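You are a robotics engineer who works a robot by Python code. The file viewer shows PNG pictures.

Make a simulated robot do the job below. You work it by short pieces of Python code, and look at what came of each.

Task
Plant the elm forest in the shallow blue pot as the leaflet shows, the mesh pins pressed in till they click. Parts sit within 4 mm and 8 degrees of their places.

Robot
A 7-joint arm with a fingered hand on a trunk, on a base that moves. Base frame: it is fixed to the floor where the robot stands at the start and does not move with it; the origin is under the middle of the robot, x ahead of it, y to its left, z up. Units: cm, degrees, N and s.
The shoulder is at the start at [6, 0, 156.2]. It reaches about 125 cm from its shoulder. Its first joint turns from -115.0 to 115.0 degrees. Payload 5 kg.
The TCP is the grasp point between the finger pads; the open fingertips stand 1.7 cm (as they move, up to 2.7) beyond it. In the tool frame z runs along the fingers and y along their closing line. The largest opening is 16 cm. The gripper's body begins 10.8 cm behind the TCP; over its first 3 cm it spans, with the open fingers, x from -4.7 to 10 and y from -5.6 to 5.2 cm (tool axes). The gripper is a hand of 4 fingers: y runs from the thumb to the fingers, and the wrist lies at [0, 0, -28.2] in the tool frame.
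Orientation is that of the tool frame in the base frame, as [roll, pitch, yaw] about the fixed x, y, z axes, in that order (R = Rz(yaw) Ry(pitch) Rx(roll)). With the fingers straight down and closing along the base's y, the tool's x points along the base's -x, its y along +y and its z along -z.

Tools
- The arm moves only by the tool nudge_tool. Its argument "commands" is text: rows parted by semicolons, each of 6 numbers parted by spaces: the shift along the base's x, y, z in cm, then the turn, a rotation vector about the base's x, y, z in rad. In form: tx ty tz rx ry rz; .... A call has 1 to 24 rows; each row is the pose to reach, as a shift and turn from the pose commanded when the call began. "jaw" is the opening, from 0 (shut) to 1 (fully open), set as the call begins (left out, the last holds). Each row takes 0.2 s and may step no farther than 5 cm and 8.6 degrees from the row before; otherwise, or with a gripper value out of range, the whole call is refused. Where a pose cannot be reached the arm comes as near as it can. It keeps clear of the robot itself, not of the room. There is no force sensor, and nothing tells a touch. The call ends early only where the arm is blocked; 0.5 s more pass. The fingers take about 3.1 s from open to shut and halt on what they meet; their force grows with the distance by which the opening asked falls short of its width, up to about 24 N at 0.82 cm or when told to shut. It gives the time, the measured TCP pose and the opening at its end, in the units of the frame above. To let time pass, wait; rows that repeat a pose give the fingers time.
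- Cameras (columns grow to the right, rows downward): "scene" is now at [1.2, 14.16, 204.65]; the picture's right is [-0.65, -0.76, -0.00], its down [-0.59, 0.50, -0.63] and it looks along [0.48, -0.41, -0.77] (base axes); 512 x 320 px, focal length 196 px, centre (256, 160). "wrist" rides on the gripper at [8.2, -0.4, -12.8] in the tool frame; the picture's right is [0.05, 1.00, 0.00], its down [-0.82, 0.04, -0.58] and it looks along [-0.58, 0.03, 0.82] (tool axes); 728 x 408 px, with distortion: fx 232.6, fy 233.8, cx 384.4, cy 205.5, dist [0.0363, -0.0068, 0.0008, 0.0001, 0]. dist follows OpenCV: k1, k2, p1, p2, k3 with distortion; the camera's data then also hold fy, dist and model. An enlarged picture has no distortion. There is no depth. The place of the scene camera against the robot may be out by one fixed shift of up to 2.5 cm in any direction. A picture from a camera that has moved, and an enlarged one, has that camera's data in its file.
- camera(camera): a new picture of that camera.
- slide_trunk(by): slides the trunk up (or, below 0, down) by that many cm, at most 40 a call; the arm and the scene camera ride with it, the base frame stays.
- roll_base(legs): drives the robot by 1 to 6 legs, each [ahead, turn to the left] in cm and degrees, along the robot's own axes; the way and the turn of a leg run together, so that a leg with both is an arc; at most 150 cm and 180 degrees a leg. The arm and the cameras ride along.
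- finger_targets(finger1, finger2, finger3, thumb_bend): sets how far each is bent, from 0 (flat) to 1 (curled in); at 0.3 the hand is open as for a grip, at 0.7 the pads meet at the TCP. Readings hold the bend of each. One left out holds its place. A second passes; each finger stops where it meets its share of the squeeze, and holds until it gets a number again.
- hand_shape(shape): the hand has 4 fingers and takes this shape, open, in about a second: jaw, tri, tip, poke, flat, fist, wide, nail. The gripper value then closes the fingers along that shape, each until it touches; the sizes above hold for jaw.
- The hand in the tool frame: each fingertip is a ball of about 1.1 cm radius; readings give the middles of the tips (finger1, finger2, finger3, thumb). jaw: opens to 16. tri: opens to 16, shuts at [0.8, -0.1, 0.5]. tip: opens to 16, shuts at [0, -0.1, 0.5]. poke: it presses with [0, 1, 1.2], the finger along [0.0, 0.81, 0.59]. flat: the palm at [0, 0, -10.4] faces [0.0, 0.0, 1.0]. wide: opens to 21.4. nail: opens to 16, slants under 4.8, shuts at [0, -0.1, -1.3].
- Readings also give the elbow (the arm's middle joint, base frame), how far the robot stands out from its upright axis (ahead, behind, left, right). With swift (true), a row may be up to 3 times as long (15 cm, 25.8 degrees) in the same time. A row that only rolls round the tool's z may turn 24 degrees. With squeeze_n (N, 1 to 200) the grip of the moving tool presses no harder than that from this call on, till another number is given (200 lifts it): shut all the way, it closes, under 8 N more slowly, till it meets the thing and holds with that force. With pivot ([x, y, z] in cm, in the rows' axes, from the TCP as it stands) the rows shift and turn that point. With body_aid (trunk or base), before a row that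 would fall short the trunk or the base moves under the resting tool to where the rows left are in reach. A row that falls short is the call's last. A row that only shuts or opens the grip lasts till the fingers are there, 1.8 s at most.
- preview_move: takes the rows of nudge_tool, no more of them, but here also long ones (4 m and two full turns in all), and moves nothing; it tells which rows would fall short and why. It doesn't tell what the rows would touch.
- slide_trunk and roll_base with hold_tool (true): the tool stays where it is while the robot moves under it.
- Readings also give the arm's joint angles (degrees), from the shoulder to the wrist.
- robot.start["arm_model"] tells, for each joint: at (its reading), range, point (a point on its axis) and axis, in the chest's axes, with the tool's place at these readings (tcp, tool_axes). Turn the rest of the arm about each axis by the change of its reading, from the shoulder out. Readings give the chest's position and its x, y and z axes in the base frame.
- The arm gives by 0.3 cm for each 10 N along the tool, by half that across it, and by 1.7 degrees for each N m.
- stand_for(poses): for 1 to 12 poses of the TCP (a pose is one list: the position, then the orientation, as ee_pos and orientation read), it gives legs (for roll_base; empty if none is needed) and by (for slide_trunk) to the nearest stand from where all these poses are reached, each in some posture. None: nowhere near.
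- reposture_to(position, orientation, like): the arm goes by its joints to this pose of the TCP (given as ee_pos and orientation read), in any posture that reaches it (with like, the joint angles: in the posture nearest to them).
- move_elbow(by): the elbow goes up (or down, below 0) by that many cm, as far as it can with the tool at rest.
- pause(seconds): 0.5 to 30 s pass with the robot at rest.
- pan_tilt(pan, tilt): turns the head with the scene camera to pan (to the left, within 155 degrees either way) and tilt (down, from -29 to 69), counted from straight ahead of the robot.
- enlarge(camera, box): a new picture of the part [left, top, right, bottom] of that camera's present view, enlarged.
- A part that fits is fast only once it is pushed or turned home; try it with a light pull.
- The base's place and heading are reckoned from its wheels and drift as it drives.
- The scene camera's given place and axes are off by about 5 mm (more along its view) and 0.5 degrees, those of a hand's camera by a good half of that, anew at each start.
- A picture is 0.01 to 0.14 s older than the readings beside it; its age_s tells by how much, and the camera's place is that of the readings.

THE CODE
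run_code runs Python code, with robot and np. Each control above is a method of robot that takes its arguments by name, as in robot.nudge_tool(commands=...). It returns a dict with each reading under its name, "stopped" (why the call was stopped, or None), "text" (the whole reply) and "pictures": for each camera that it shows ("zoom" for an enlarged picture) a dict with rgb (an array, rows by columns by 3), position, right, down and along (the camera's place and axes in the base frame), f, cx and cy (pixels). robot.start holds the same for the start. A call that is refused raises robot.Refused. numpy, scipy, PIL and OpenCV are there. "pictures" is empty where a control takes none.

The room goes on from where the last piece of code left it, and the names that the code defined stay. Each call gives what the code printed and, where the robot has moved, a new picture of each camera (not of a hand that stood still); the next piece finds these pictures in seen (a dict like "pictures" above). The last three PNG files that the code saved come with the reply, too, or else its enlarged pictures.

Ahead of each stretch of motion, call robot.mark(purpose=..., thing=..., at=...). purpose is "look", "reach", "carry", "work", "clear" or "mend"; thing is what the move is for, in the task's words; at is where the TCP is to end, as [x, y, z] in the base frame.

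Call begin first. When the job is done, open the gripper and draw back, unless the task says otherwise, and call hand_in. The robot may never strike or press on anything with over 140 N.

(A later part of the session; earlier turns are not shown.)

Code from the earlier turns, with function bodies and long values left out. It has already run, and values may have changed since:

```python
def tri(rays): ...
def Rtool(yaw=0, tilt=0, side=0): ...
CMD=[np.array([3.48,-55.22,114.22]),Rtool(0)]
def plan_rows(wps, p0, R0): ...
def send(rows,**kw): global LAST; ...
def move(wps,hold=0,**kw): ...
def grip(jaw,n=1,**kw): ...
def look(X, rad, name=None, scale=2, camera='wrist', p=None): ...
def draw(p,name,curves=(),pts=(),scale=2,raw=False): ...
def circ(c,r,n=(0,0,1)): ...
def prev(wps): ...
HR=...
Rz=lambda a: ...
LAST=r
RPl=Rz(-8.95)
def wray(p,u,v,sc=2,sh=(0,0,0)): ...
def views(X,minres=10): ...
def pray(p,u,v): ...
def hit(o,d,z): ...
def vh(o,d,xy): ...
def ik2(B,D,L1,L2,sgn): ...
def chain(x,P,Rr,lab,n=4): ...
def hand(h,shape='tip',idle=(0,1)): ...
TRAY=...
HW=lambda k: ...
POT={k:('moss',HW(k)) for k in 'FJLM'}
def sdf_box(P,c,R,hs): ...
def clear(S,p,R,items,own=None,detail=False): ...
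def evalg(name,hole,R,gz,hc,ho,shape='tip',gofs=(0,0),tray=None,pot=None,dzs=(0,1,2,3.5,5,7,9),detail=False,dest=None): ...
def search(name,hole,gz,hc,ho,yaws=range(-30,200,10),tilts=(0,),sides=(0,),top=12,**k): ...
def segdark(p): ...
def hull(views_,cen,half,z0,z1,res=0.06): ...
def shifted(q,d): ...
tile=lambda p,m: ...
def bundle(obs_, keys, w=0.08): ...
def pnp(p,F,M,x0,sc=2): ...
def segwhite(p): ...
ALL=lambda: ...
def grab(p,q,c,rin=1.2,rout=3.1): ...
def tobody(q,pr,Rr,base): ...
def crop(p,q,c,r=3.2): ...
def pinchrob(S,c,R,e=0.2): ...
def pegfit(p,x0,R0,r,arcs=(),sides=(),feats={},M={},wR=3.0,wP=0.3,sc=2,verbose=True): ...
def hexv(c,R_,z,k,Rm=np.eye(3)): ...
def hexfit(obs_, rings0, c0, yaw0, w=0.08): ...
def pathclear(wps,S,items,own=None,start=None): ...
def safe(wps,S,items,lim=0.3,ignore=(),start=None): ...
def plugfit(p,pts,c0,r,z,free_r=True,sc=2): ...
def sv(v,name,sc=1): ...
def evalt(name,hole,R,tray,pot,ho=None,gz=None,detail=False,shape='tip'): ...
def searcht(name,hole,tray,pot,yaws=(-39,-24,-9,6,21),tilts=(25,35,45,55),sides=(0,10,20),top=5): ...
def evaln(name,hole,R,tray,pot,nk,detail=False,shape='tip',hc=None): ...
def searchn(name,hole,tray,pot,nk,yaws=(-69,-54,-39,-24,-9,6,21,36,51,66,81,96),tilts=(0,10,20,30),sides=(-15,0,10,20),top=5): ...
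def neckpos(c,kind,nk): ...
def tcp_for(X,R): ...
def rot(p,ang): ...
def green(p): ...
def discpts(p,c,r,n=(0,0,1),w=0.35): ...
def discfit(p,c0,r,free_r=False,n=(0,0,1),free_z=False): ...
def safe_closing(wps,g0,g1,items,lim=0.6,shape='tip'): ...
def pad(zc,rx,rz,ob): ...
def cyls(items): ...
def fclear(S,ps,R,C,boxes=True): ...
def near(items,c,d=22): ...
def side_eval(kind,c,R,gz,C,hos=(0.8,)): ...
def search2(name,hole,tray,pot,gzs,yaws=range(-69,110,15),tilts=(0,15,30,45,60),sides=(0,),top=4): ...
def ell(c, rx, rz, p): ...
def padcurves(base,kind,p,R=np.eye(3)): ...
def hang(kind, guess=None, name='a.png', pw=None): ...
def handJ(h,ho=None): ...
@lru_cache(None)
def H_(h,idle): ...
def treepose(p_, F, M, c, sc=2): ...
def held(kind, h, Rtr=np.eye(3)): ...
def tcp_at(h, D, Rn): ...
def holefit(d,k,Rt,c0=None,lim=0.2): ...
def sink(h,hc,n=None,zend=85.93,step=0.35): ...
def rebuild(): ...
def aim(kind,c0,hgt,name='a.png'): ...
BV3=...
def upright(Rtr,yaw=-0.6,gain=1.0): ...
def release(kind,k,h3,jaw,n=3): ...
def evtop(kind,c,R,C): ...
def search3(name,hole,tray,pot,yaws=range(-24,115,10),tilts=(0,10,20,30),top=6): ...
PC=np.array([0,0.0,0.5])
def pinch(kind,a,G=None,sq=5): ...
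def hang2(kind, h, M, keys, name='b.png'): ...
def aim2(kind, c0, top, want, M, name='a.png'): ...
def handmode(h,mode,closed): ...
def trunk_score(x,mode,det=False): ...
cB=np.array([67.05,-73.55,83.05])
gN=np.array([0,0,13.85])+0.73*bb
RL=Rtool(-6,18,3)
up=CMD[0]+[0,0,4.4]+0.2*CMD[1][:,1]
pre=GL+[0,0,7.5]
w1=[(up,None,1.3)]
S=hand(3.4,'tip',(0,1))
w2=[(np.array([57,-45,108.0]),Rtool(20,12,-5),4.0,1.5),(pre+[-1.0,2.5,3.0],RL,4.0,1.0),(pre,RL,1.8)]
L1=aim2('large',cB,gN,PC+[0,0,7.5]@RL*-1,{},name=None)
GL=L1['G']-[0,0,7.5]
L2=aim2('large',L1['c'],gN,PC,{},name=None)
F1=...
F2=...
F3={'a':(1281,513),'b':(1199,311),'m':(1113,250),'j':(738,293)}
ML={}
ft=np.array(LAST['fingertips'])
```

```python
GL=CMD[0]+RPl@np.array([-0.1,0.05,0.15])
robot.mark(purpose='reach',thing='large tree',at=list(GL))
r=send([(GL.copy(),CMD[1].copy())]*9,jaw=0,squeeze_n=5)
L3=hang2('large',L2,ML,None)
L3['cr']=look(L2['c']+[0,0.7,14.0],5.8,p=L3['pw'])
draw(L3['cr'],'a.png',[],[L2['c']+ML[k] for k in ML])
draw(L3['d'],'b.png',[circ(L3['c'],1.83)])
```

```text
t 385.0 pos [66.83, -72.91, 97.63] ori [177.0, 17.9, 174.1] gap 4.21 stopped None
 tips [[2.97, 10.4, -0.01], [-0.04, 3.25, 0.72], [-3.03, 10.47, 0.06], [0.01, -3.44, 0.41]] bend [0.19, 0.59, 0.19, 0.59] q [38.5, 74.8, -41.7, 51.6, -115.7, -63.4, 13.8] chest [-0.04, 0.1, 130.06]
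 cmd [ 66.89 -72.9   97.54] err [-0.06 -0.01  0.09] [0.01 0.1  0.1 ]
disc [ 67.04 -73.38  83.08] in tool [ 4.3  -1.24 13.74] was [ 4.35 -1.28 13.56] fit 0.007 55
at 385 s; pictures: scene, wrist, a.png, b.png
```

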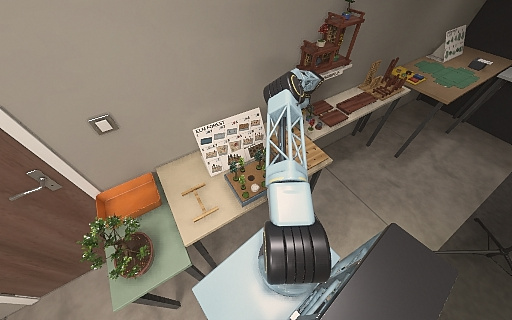

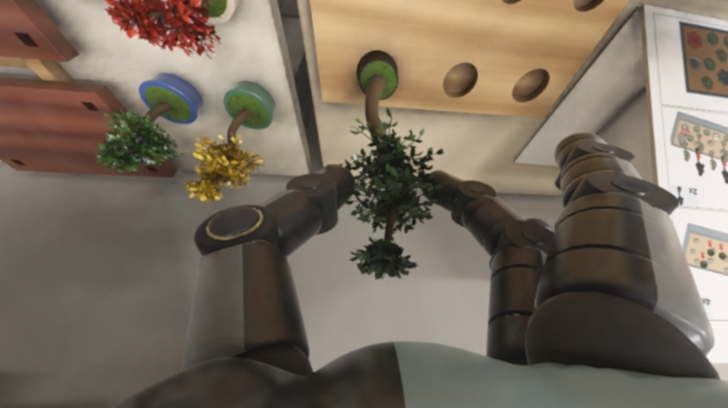

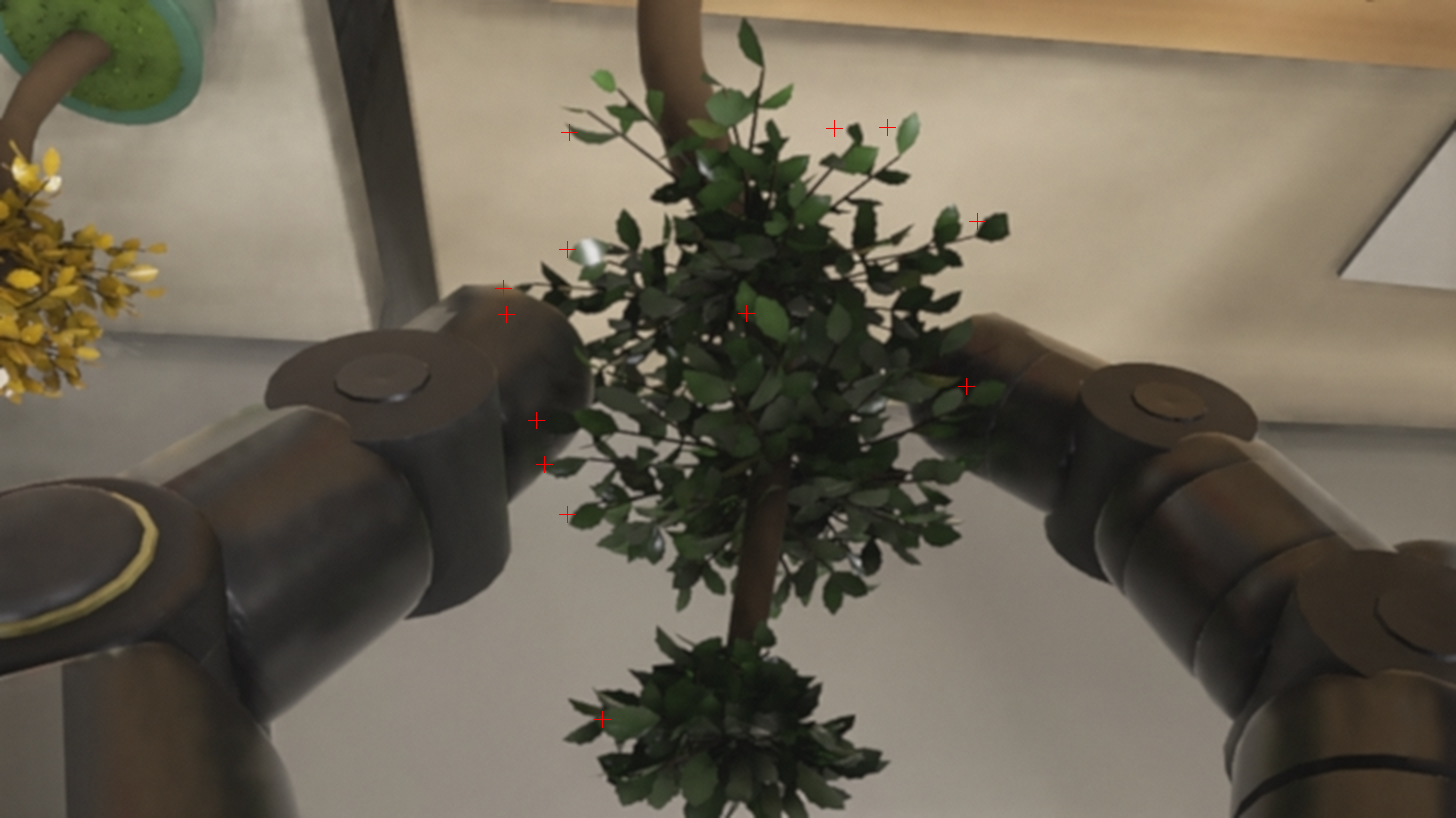

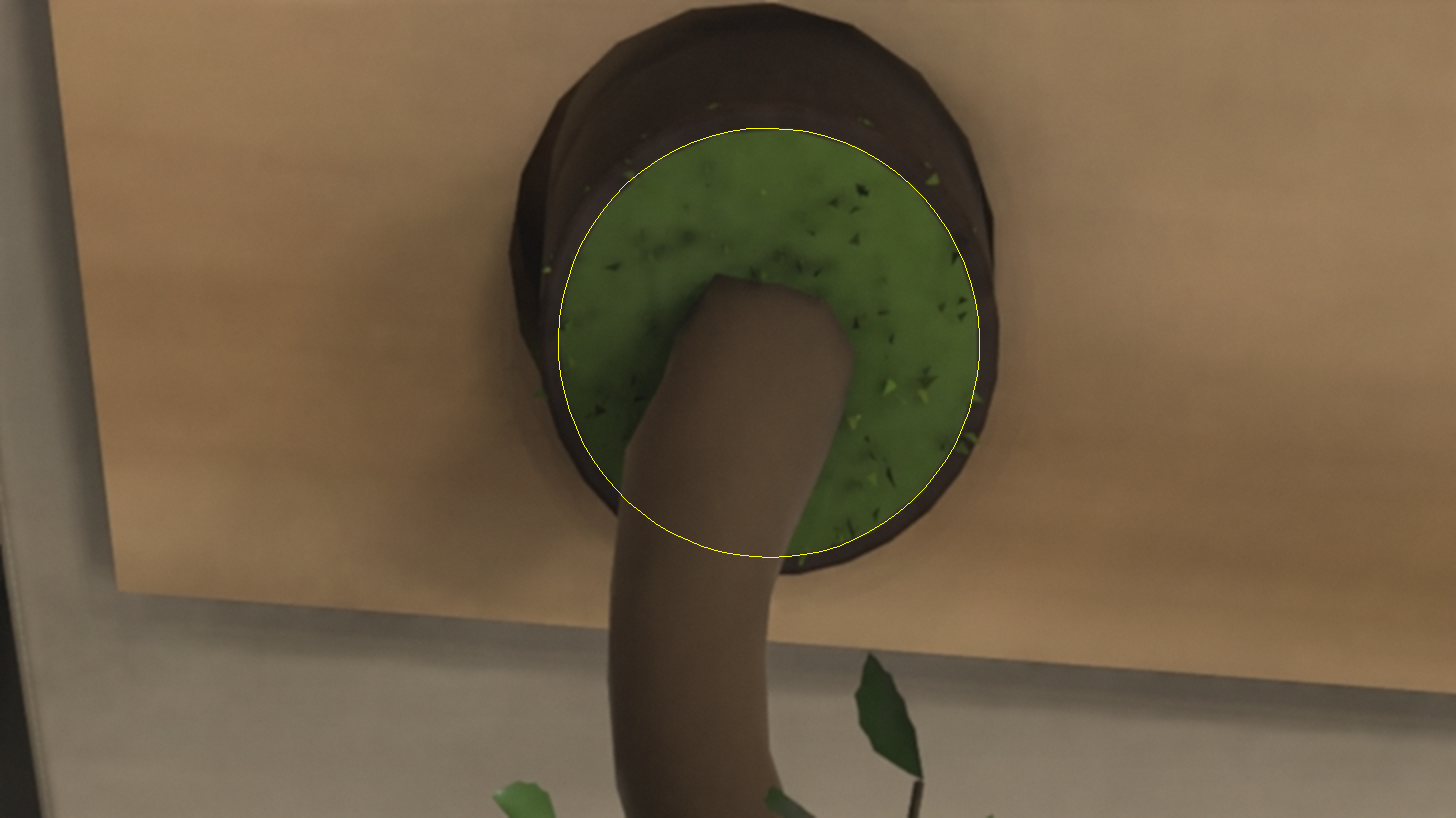

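```python
F4={'a':(993,226),'b':(908,132),'c':(590,134),'f':(987,392),'h':(566,467),'i':(587,516),'j':(771,318),'k':(587,252),'l':(630,721),'m':(854,133)}
Rtr=treepose(L3['cr'],F4,ML,L3['c'])
ft=np.array(LAST['fingertips'])
for t in (ft[1],ft[3]): print((RPl.T@Rtr.T@(L3['tp']+L3['Rt']@t-L3['c'])).round(2))
print(RPl.T@(L3['c']-L2['c']))
```

```text
tree rpy [ 0.   0.  -0.3] axis [ 0. -0.  1.] res 0.27 dd 0.02
[-0.18  3.8  13.93]
[ 0.17 -2.89 13.87]
[0.02960432 0.27262449 0.01310002]
at 385 s; pictures: none, as the robot has not moved
```

```python
robot.mark(purpose='carry',thing='large tree',at=list(CMD[0]+[0,0,2.2]))
move([(CMD[0]+[0,0,1.0],None,0.25),(CMD[0]+[0,0,2.2],None,0.4)])
L4=hang2('large',L3,ML,None)
L4['cr']=look(L4['c']+[0,0.45,14.0],5.8,p=L4['pw'])
draw(L4['cr'],'a.png',[],[L4['c']+Rtr@ML[k] for k in ML])
draw(L4['d'],'b.png',[circ(L4['c'],1.83)])
```

```text
t 386.8 pos [66.84, -72.92, 99.81] ori [177.0, 17.9, 174.1] gap 4.21 stopped None
 tips [[3.08, 10.01, 0.01], [-0.04, 3.25, 0.72], [-3.07, 9.95, 0.17], [0.01, -3.44, 0.41]] bend [0.23, 0.59, 0.22, 0.59] q [38.2, 73.4, -42.3, 52.0, -116.1, -64.5, 14.2] chest [-0.02, 0.09, 130.06]
 cmd [ 66.89 -72.9   99.74] err [-0.05 -0.02  0.07] [0.01 0.1  0.1 ]
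disc [ 67.01 -73.4   85.21] in tool [ 4.31 -1.24 13.76] was [ 4.3  -1.24 13.74] fit 0.007 56
at 387 s; pictures: scene, wrist, a.png, b.png
```

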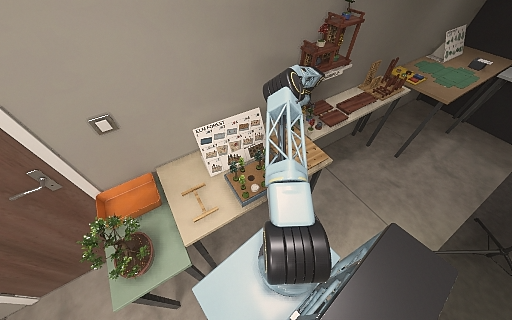

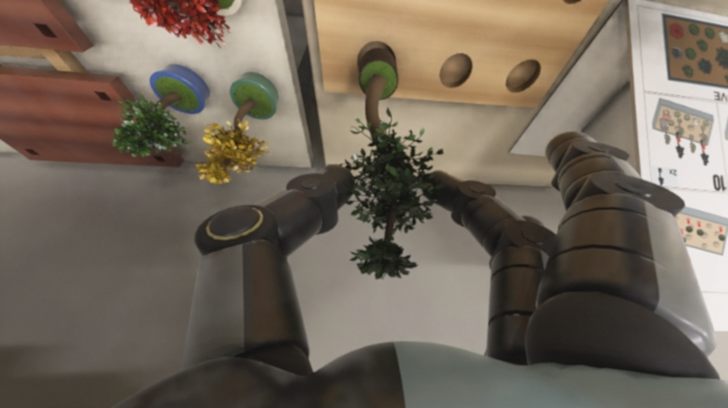

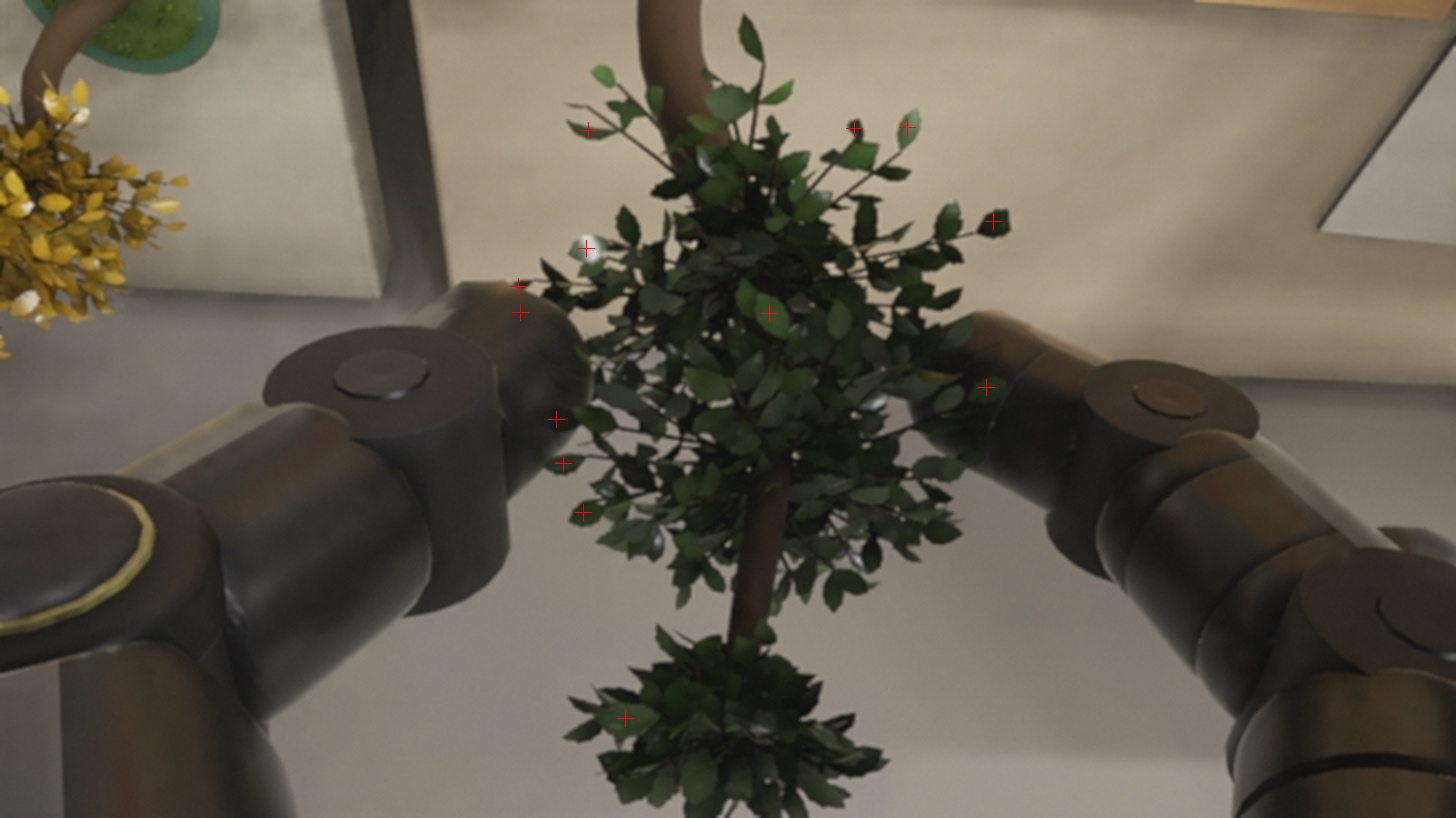

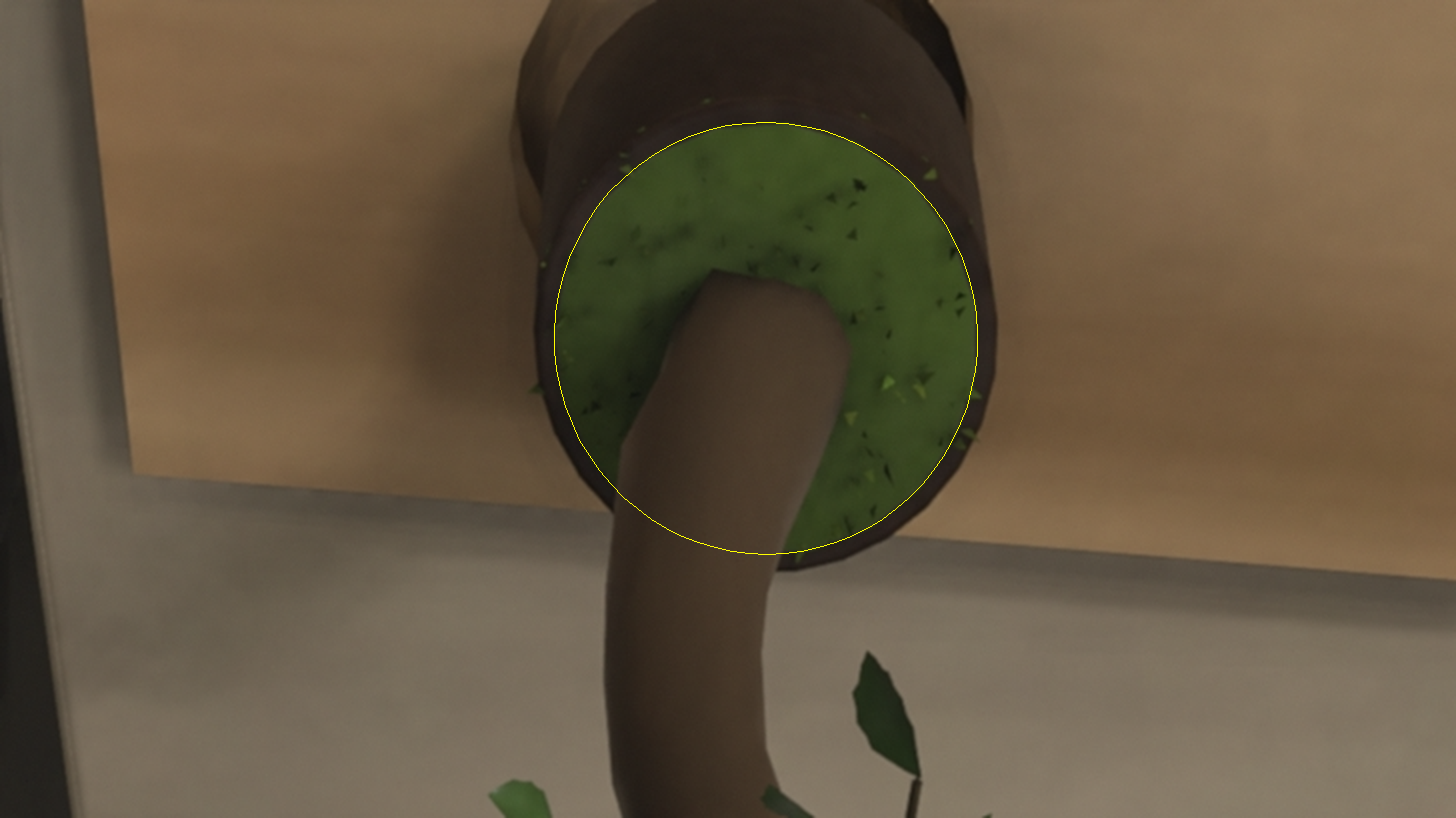

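```python
print(CMD[0],LAST['time'],LAST['finger_gap'])
TRAY.pop('big',None)
Rn=upright(Rtr)
SL=np.vstack([hand(2.15,'tip',(0,1)),held('large',L4,Rtr)])
H0=tcp_at(L4,np.r_[HW('E')[:2],88.6],Rn);print(H0)
p0=CMD[0].copy()
wc=[(p0+[-0.3,1.0,4.5],None,1.6,1.0),(np.array([61.0,-56.0,114.0]),None,3.0,2.0),(np.array([54.5,-36.0,120.5]),Rn,3.0,2.0),(H0+[0,0,17.0],Rn,2.6,2.0),(H0+[0,0,3.0],Rn,2.0),(H0,Rn,1.0)]
c_=pathclear(wc,SL,ALL());print(c_)
t=prev(wc)
```

```text
[ 66.88637726 -72.90496808  99.74178915] 386.8 4.21
[ 52.07798271 -23.70883555 103.13017437]
32 rows [('pot', (0.94, 7, 31)), ('tray', (1.41, 7, 0)), ('D', (2.25, 7, 17)), ('table', (2.76, 7, 0)), ('K', (3.28, 7, 31))]
{'pot': 0.94, 'tray': 1.41, 'D': 2.25, 'table': 2.76, 'K': 3.28, 'C': 3.47, 'A': 3.75, 'I': 4.31, 'H': 4.38, 'B': 4.97, 'yellow': 7.75, 'leaf': 8.47, 'G': 9.73, 'red': 10.92}
24 every row is in reach
fingertips at the last pose, as now bent (base frame): [[50.2, -13.4, 102.6], [52.6, -20.5, 102.6], [55.9, -14.1, 104.4], [51.9, -27.2, 102.6]]
at 387 s; pictures: scene, wrist
```

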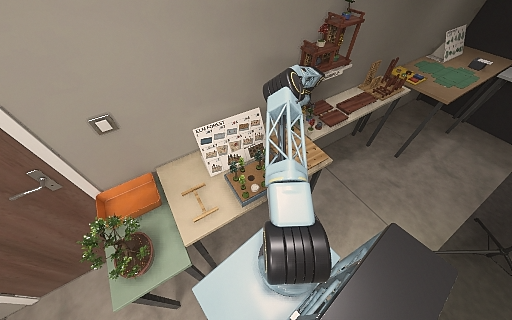

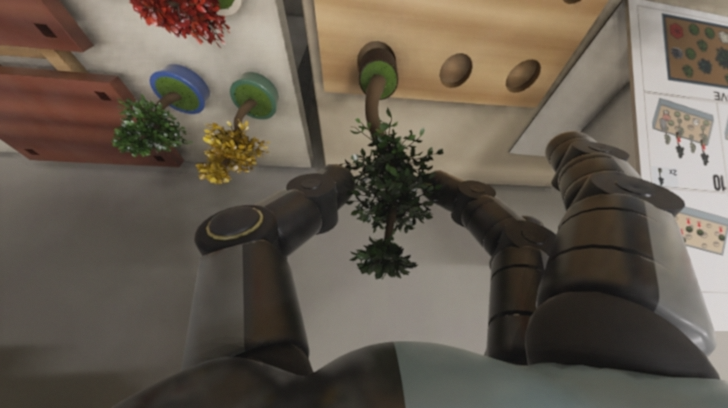

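```python
H0=tcp_at(L4,np.r_[HW('E')[:2],89.2],Rn)
wc=[(p0+[-0.3,1.0,4.0],None,2.0,1.0),(np.array([61.0,-56.0,114.5]),None,4.0,1.5),(np.array([54.3,-36.0,121.2]),Rn,4.2,1.5),(H0+[0,0,17.0],Rn,3.6,1.6),(H0+[0,0,2.6],Rn,3.0),(H0,Rn,1.4)]
c_=pathclear(wc,SL,ALL());rows=plan_rows(wc,*CMD)
print(len(rows),np.round([np.linalg.norm(rows[i+1][0]-rows[i][0]) for i in range(len(rows)-1)],1))
assert len(rows)<=24 and min(v for k,v in c_.items() if k not in('pot','tray'))>2.3
robot.mark(purpose='carry',thing='large tree',at=list(H0-[0,0,3.3]))
send(rows)
L5=hang2('large',L4,ML,None)
L5['cr']=look(L5['c']+[0,0.45,14.0],5.8,p=L5['pw'])
draw(L5['cr'],'a.png',[],[L5['c']+Rz(-0.6)@ML[k] for k in ML])
L5['hd']=look(HW('E')+[0,0,1.5],4.6,p=L5['pw'])
hc=holefit(L5['hd'],'E',L5['Rt'])
draw(L5['hd'],'b.png',[circ(L5['c'],1.83),circ(hc,HR['E']),circ(L5['c']-[0,0,2.7],1.98)])
```

```text
23 rows [('tray', (1.53, 7, 0)), ('pot', (1.54, 7, 22)), ('table', (2.88, 7, 0)), ('D', (2.93, 7, 13)), ('K', (3.28, 7, 22))]
23 [2.2 3.2 3.9 3.9 3.9 3.9 4.  4.1 4.1 4.1 4.1 3.7 3.6 3.5 2.6 2.3 2.9 2.9
 2.9 2.9 1.5 1.4]
t 391.9 pos [51.91, -23.58, 103.58] ori [177.0, 17.9, 174.1] gap 4.19 stopped None
 tips [[3.08, 10.01, 0.01], [0.0, 3.1, 0.68], [-3.07, 9.95, 0.17], [0.01, -3.44, 0.41]] bend [0.23, 0.59, 0.22, 0.59] q [-0.9, 32.5, -38.6, 135.7, -92.0, -29.6, -18.3] chest [-0.09, 0.02, 130.23]
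 cmd [ 52.08 -23.71 103.73] err [-0.17  0.13 -0.15] [0.02 0.12 0.36]
disc [ 52.18 -24.13  89.21] in tool [ 4.28 -1.25 13.72] was [ 4.31 -1.24 13.76] fit 0.007 60
hole [ 52.31 -24.23  85.  ] vs model [ 0.1  -0.02  0.  ] 0.005
at 392 s; pictures: scene, wrist, a.png, b.png
```

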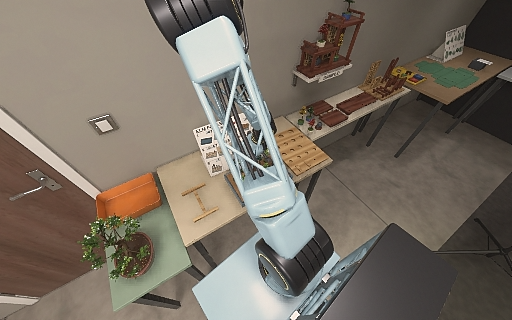

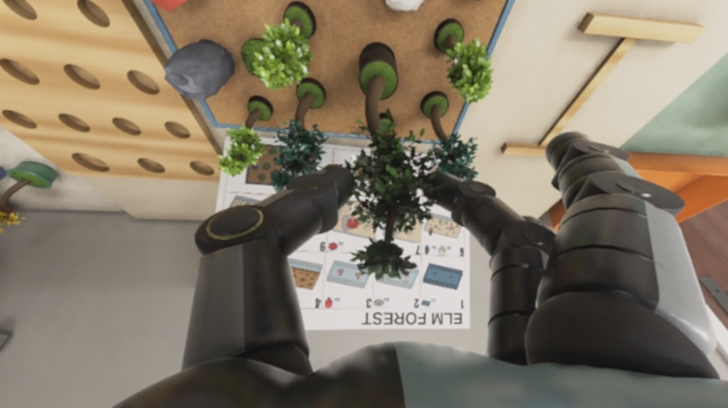

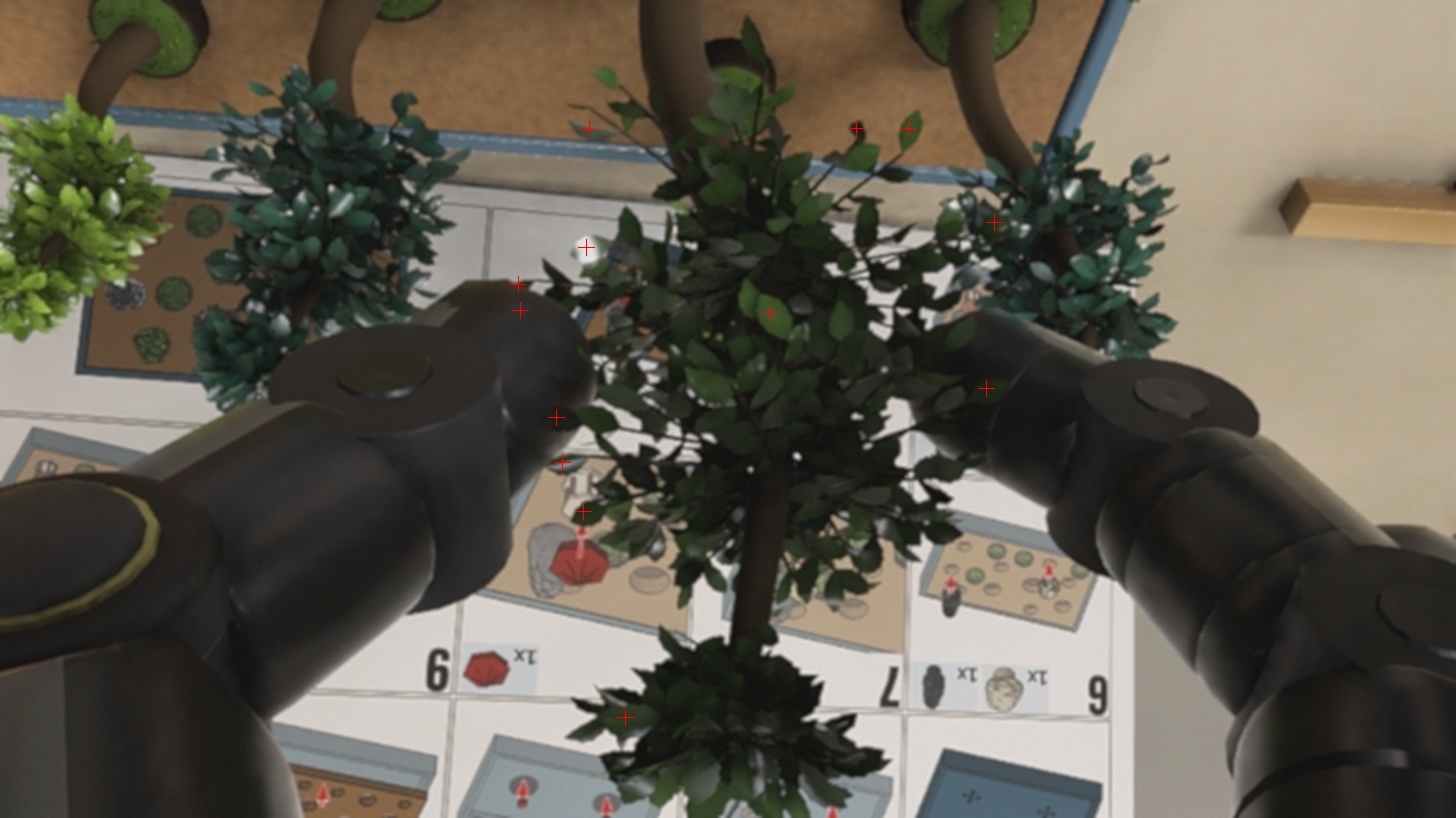

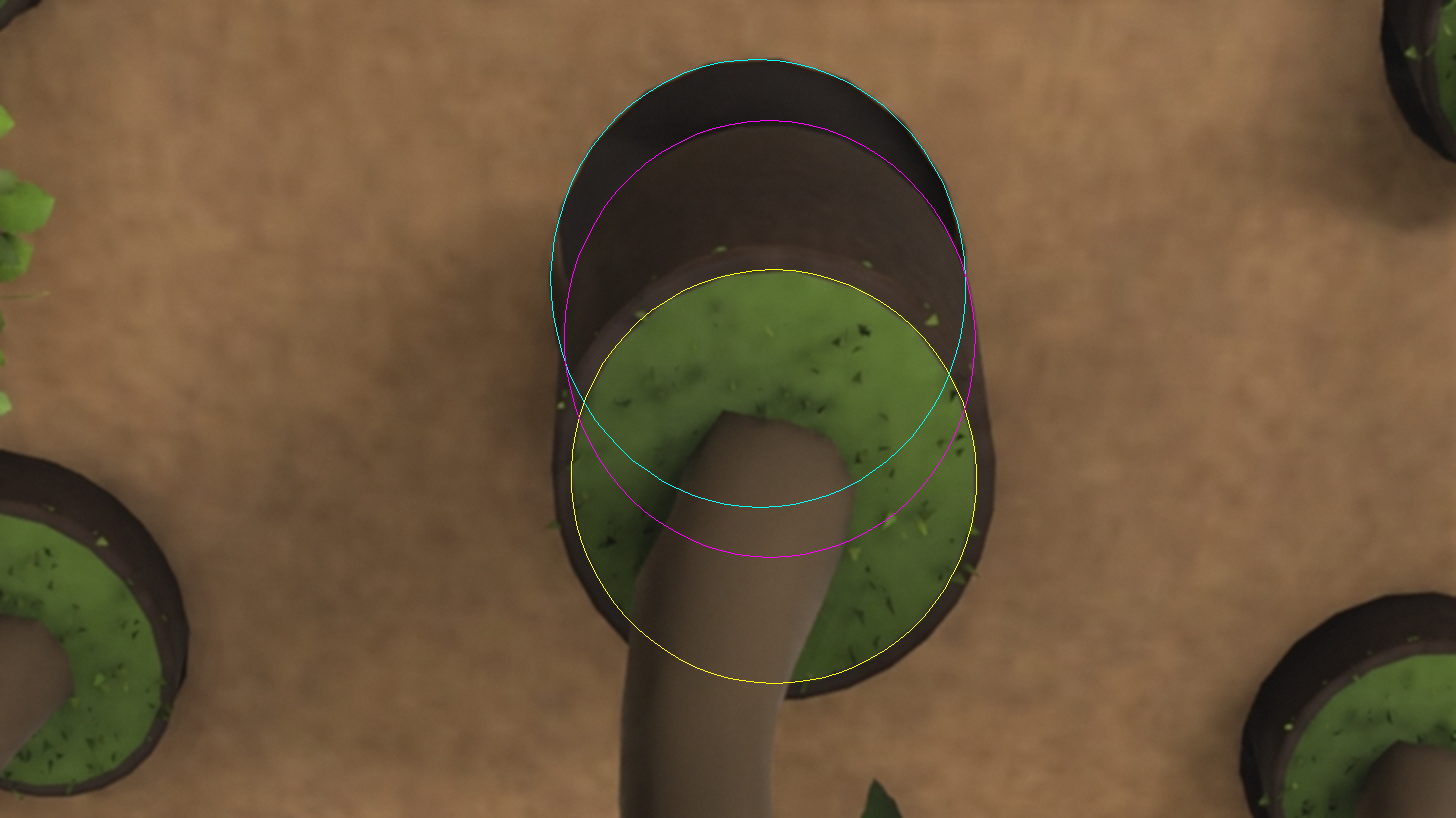

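```python
dxy=np.r_[hc[:2]-L5['c'][:2],0]*0.7
robot.mark(purpose='carry',thing='large tree',at=list(CMD[0]+dxy-[0,0,3.3]))
move([(CMD[0]+dxy-[0,0,1.15],None,0.4)])
L6=hang2('large',L5,ML,None)
L6['hd']=look(HW('E')+[0,0,1.2],4.2,p=L6['pw'])
hc=holefit(L6['hd'],'E',L6['Rt'],c0=hc)
print(hc-L6['c'])
draw(L6['hd'],'b.png',[circ(L6['c'],1.83),circ(hc,HR['E']),circ(L6['c']-[0,0,2.7],1.98)])
```

```text
t 392.9 pos [52.02, -23.73, 102.64] ori [177.0, 17.9, 174.1] gap 4.19 stopped None
 tips [[3.08, 10.01, 0.01], [0.0, 3.1, 0.68], [-3.07, 9.95, 0.17], [0.01, -3.44, 0.41]] bend [0.23, 0.59, 0.22, 0.59] q [-0.1, 34.1, -37.8, 135.4, -89.2, -29.9, -20.8] chest [-0.1, -0.0, 130.23]
 cmd [ 52.17 -23.78 102.58] err [-0.15  0.05  0.06] [0.02 0.12 0.36]
disc [ 52.29 -24.21  88.06] in tool [ 4.28 -1.24 13.71] was [ 4.28 -1.25 13.72] fit 0.005 59
hole [ 52.29 -24.16  85.  ] vs model [0.09 0.05 0.  ] 0.005
[-2.77347194e-04  4.99552837e-02 -3.05902088e+00]
at 393 s; pictures: scene, wrist, b.png
```

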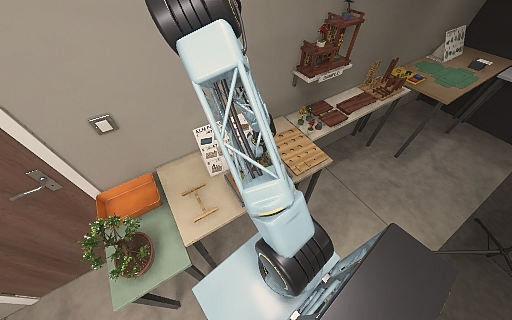

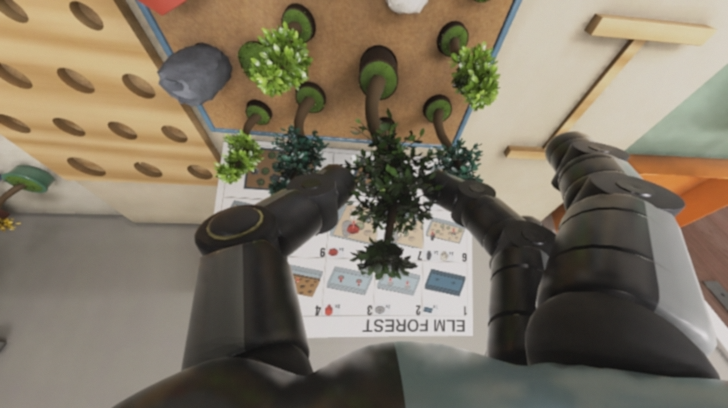

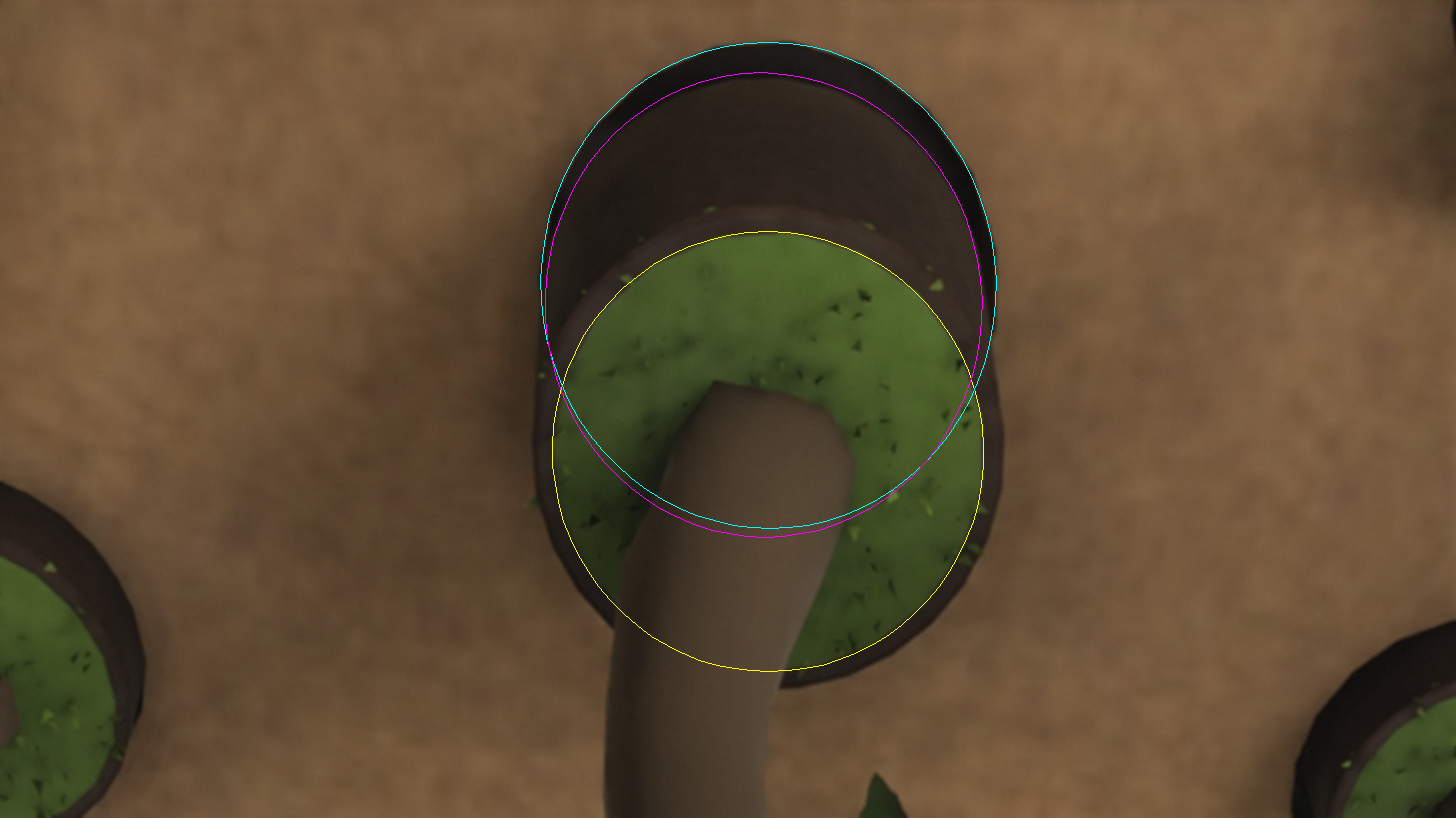

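```python
tgt=CMD[0]+[0,0.03,85.92-L6['c'][2]]
robot.mark(purpose='carry',thing='large tree',at=list(tgt))
move([(CMD[0]+[0,0.03,-0.6],None,0.3),(tgt,None,0.33)])
L7=hang2('large',L6,ML,None)
L7['hd']=look(HW('E')+[0,0,0.6],4.0,p=L7['pw'])
hc=holefit(L7['hd'],'E',L7['Rt'],c0=hc)
draw(L7['hd'],'b.png',[circ(L7['c'],1.83),circ(hc,HR['E'])])
L7['cr']=look(L7['c']+[0,0.45,14.0],5.8,p=L7['pw'])
draw(L7['cr'],'a.png',[],[L7['c']+Rz(-0.6)@ML[k] for k in ML])
```

```text
t 394.5 pos [52.19, -23.7, 100.3] ori [177.1, 17.9, 173.5] gap 4.19 stopped None
 tips [[3.08, 10.01, 0.01], [0.0, 3.1, 0.68], [-3.07, 9.95, 0.17], [0.01, -3.44, 0.41]] bend [0.23, 0.59, 0.22, 0.59] q [0.8, 37.0, -36.5, 135.3, -83.5, -30.5, -25.4] chest [-0.06, -0.0, 130.23]
 cmd [ 52.17 -23.75 100.44] err [ 0.02  0.05 -0.14] [-0.08  0.13 -0.27]
disc [ 52.44 -24.31  85.87] in tool [ 4.28 -1.24 13.72] was [ 4.28 -1.24 13.71] fit 0.005 60
hole [ 52.31 -24.29  85.  ] vs model [ 0.11 -0.08  0.  ] 0.005
at 395 s; pictures: scene, wrist, b.png, a.png
```

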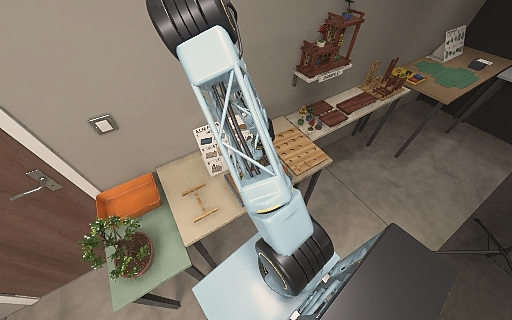

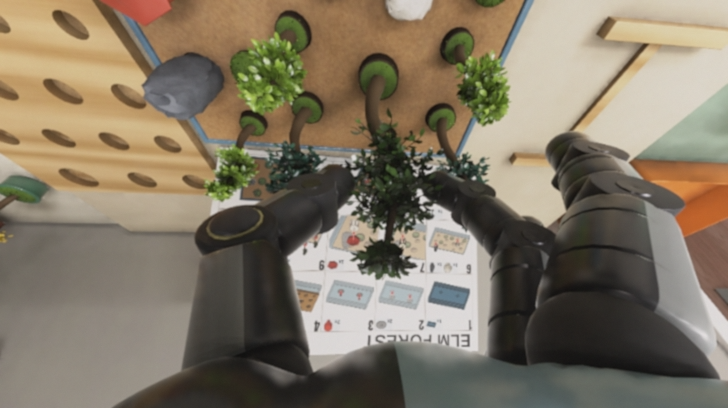

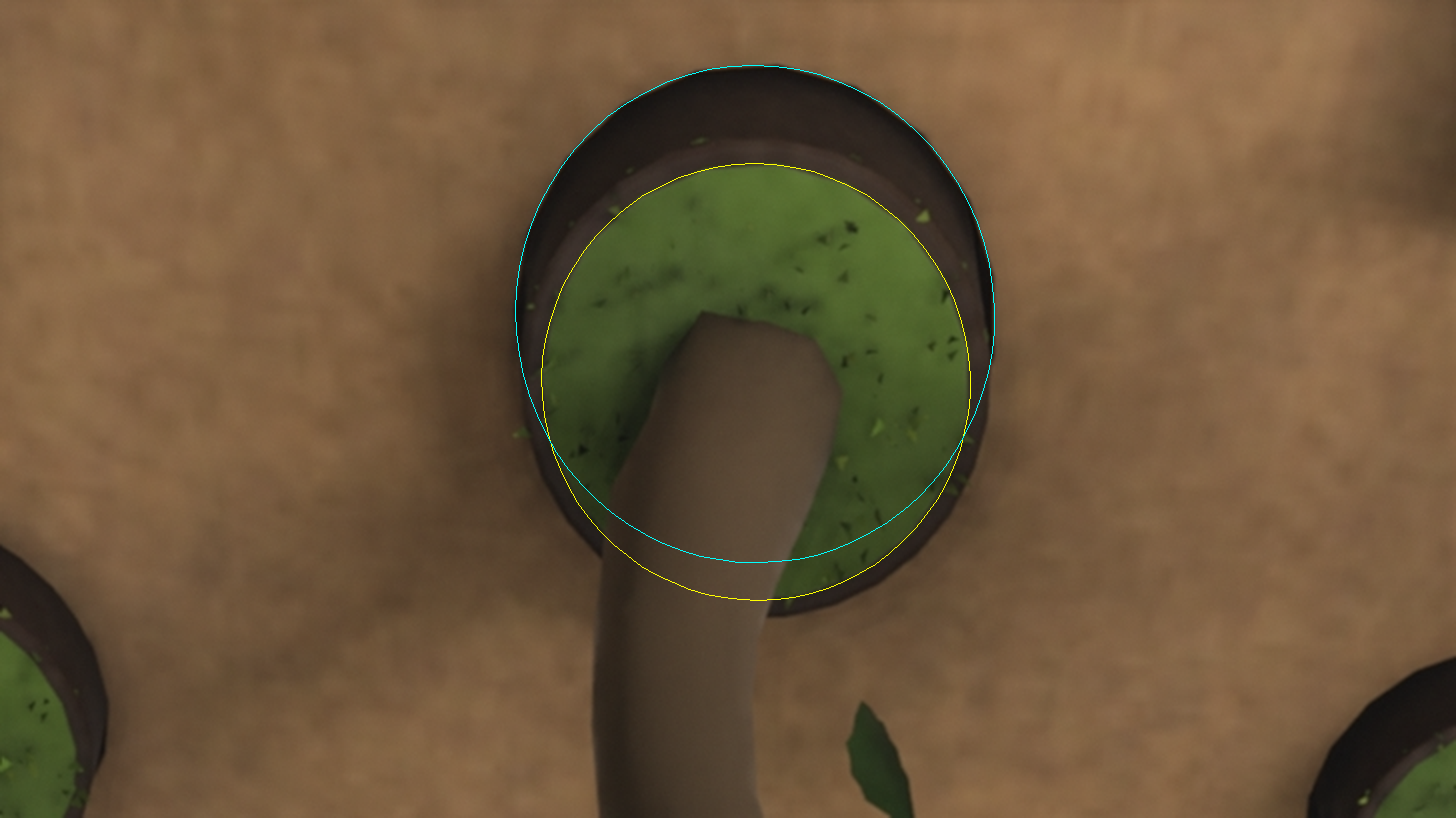

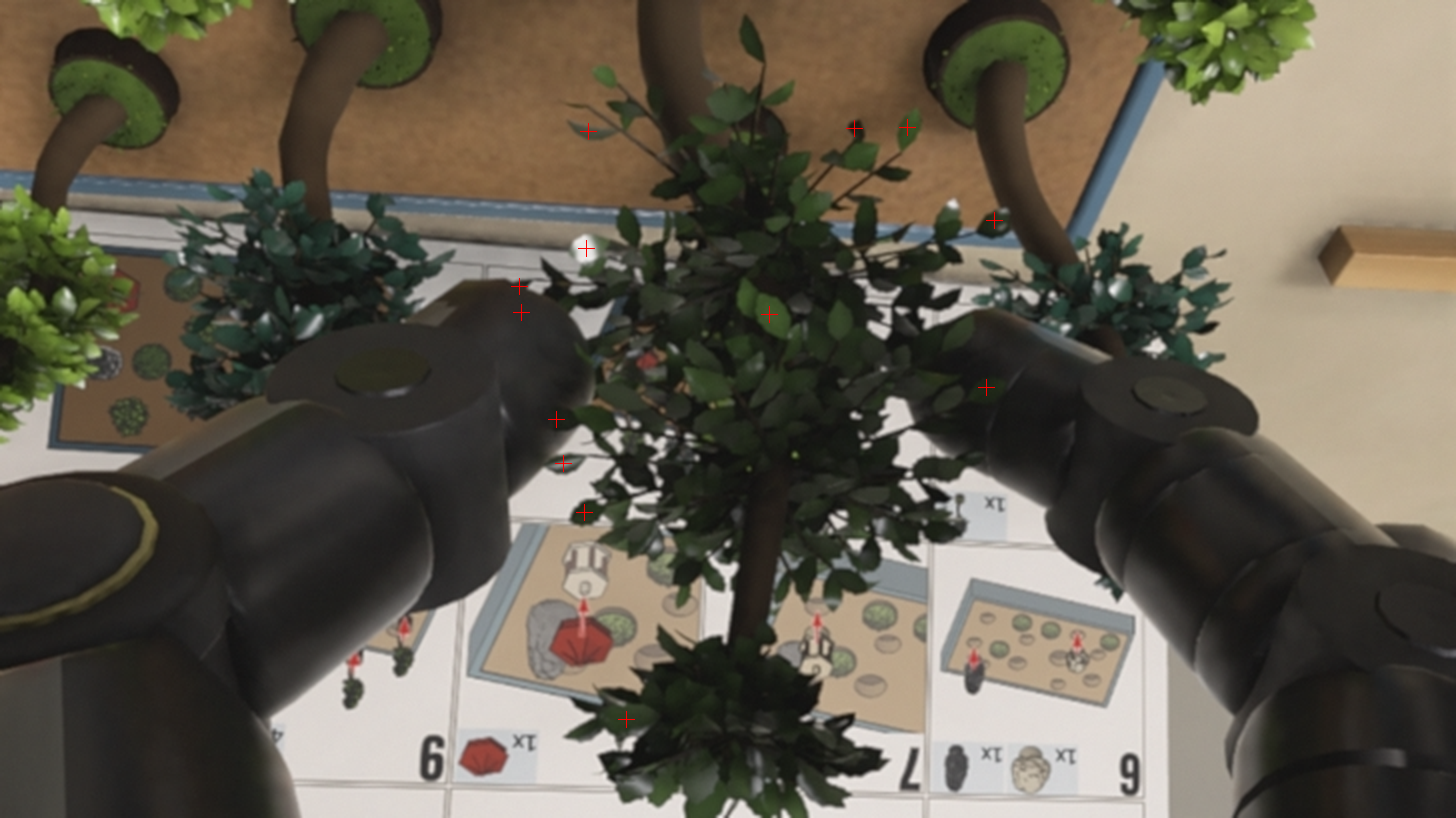

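```python
print(fclear(hand(3.7,'tip',(0,1)),CMD[0]+np.outer([0,1,2,3,5,8],[0,0,1]),CMD[1],cyls(POT)))
robot.mark(purpose='clear',thing='large tree',at=list(CMD[0]+[0,0,9]))
grip(0.47,n=3)
L8=hang2('large',L7,ML,None)
L8['hd']=look(HW('E')+[0,0,0.6],4.0,p=L8['pw'])
hc=holefit(L8['hd'],'E',L8['Rt'],c0=hc)
draw(L8['hd'],'b.png',[circ(L8['c'],1.83),circ(hc,HR['E'])])
L8['cr']=look(L8['c']+[0,0.45,14.0],5.8,p=L8['pw'])
draw(L8['cr'],'a.png',[],[L8['c']+Rz(-0.6)@ML[k] for k in ML])
```

```text
1.6013733896627877
t 396.5 pos [52.15, -23.72, 100.33] ori [177.1, 17.9, 173.5] gap 7.53 stopped None
 tips [[2.97, 12.4, -1.52], [0.05, 4.78, 0.7], [-3.0, 12.42, -1.54], [0.0, -5.0, 0.44]] bend [0.02, 0.51, 0.02, 0.52] q [0.8, 36.9, -36.5, 135.3, -83.6, -30.4, -25.4] chest [-0.08, -0.0, 130.23]
 cmd [ 52.17 -23.75 100.44] err [-0.02  0.03 -0.11] [-0.08  0.13 -0.27]
disc [ 52.34 -24.18  85.79] in tool [ 4.4  -1.1  13.81] was [ 4.28 -1.24 13.72] fit 0.006 59
hole [ 52.3  -24.26  85.  ] vs model [ 0.1  -0.05  0.  ] 0.006
at 397 s; pictures: scene, wrist, b.png, a.png
```

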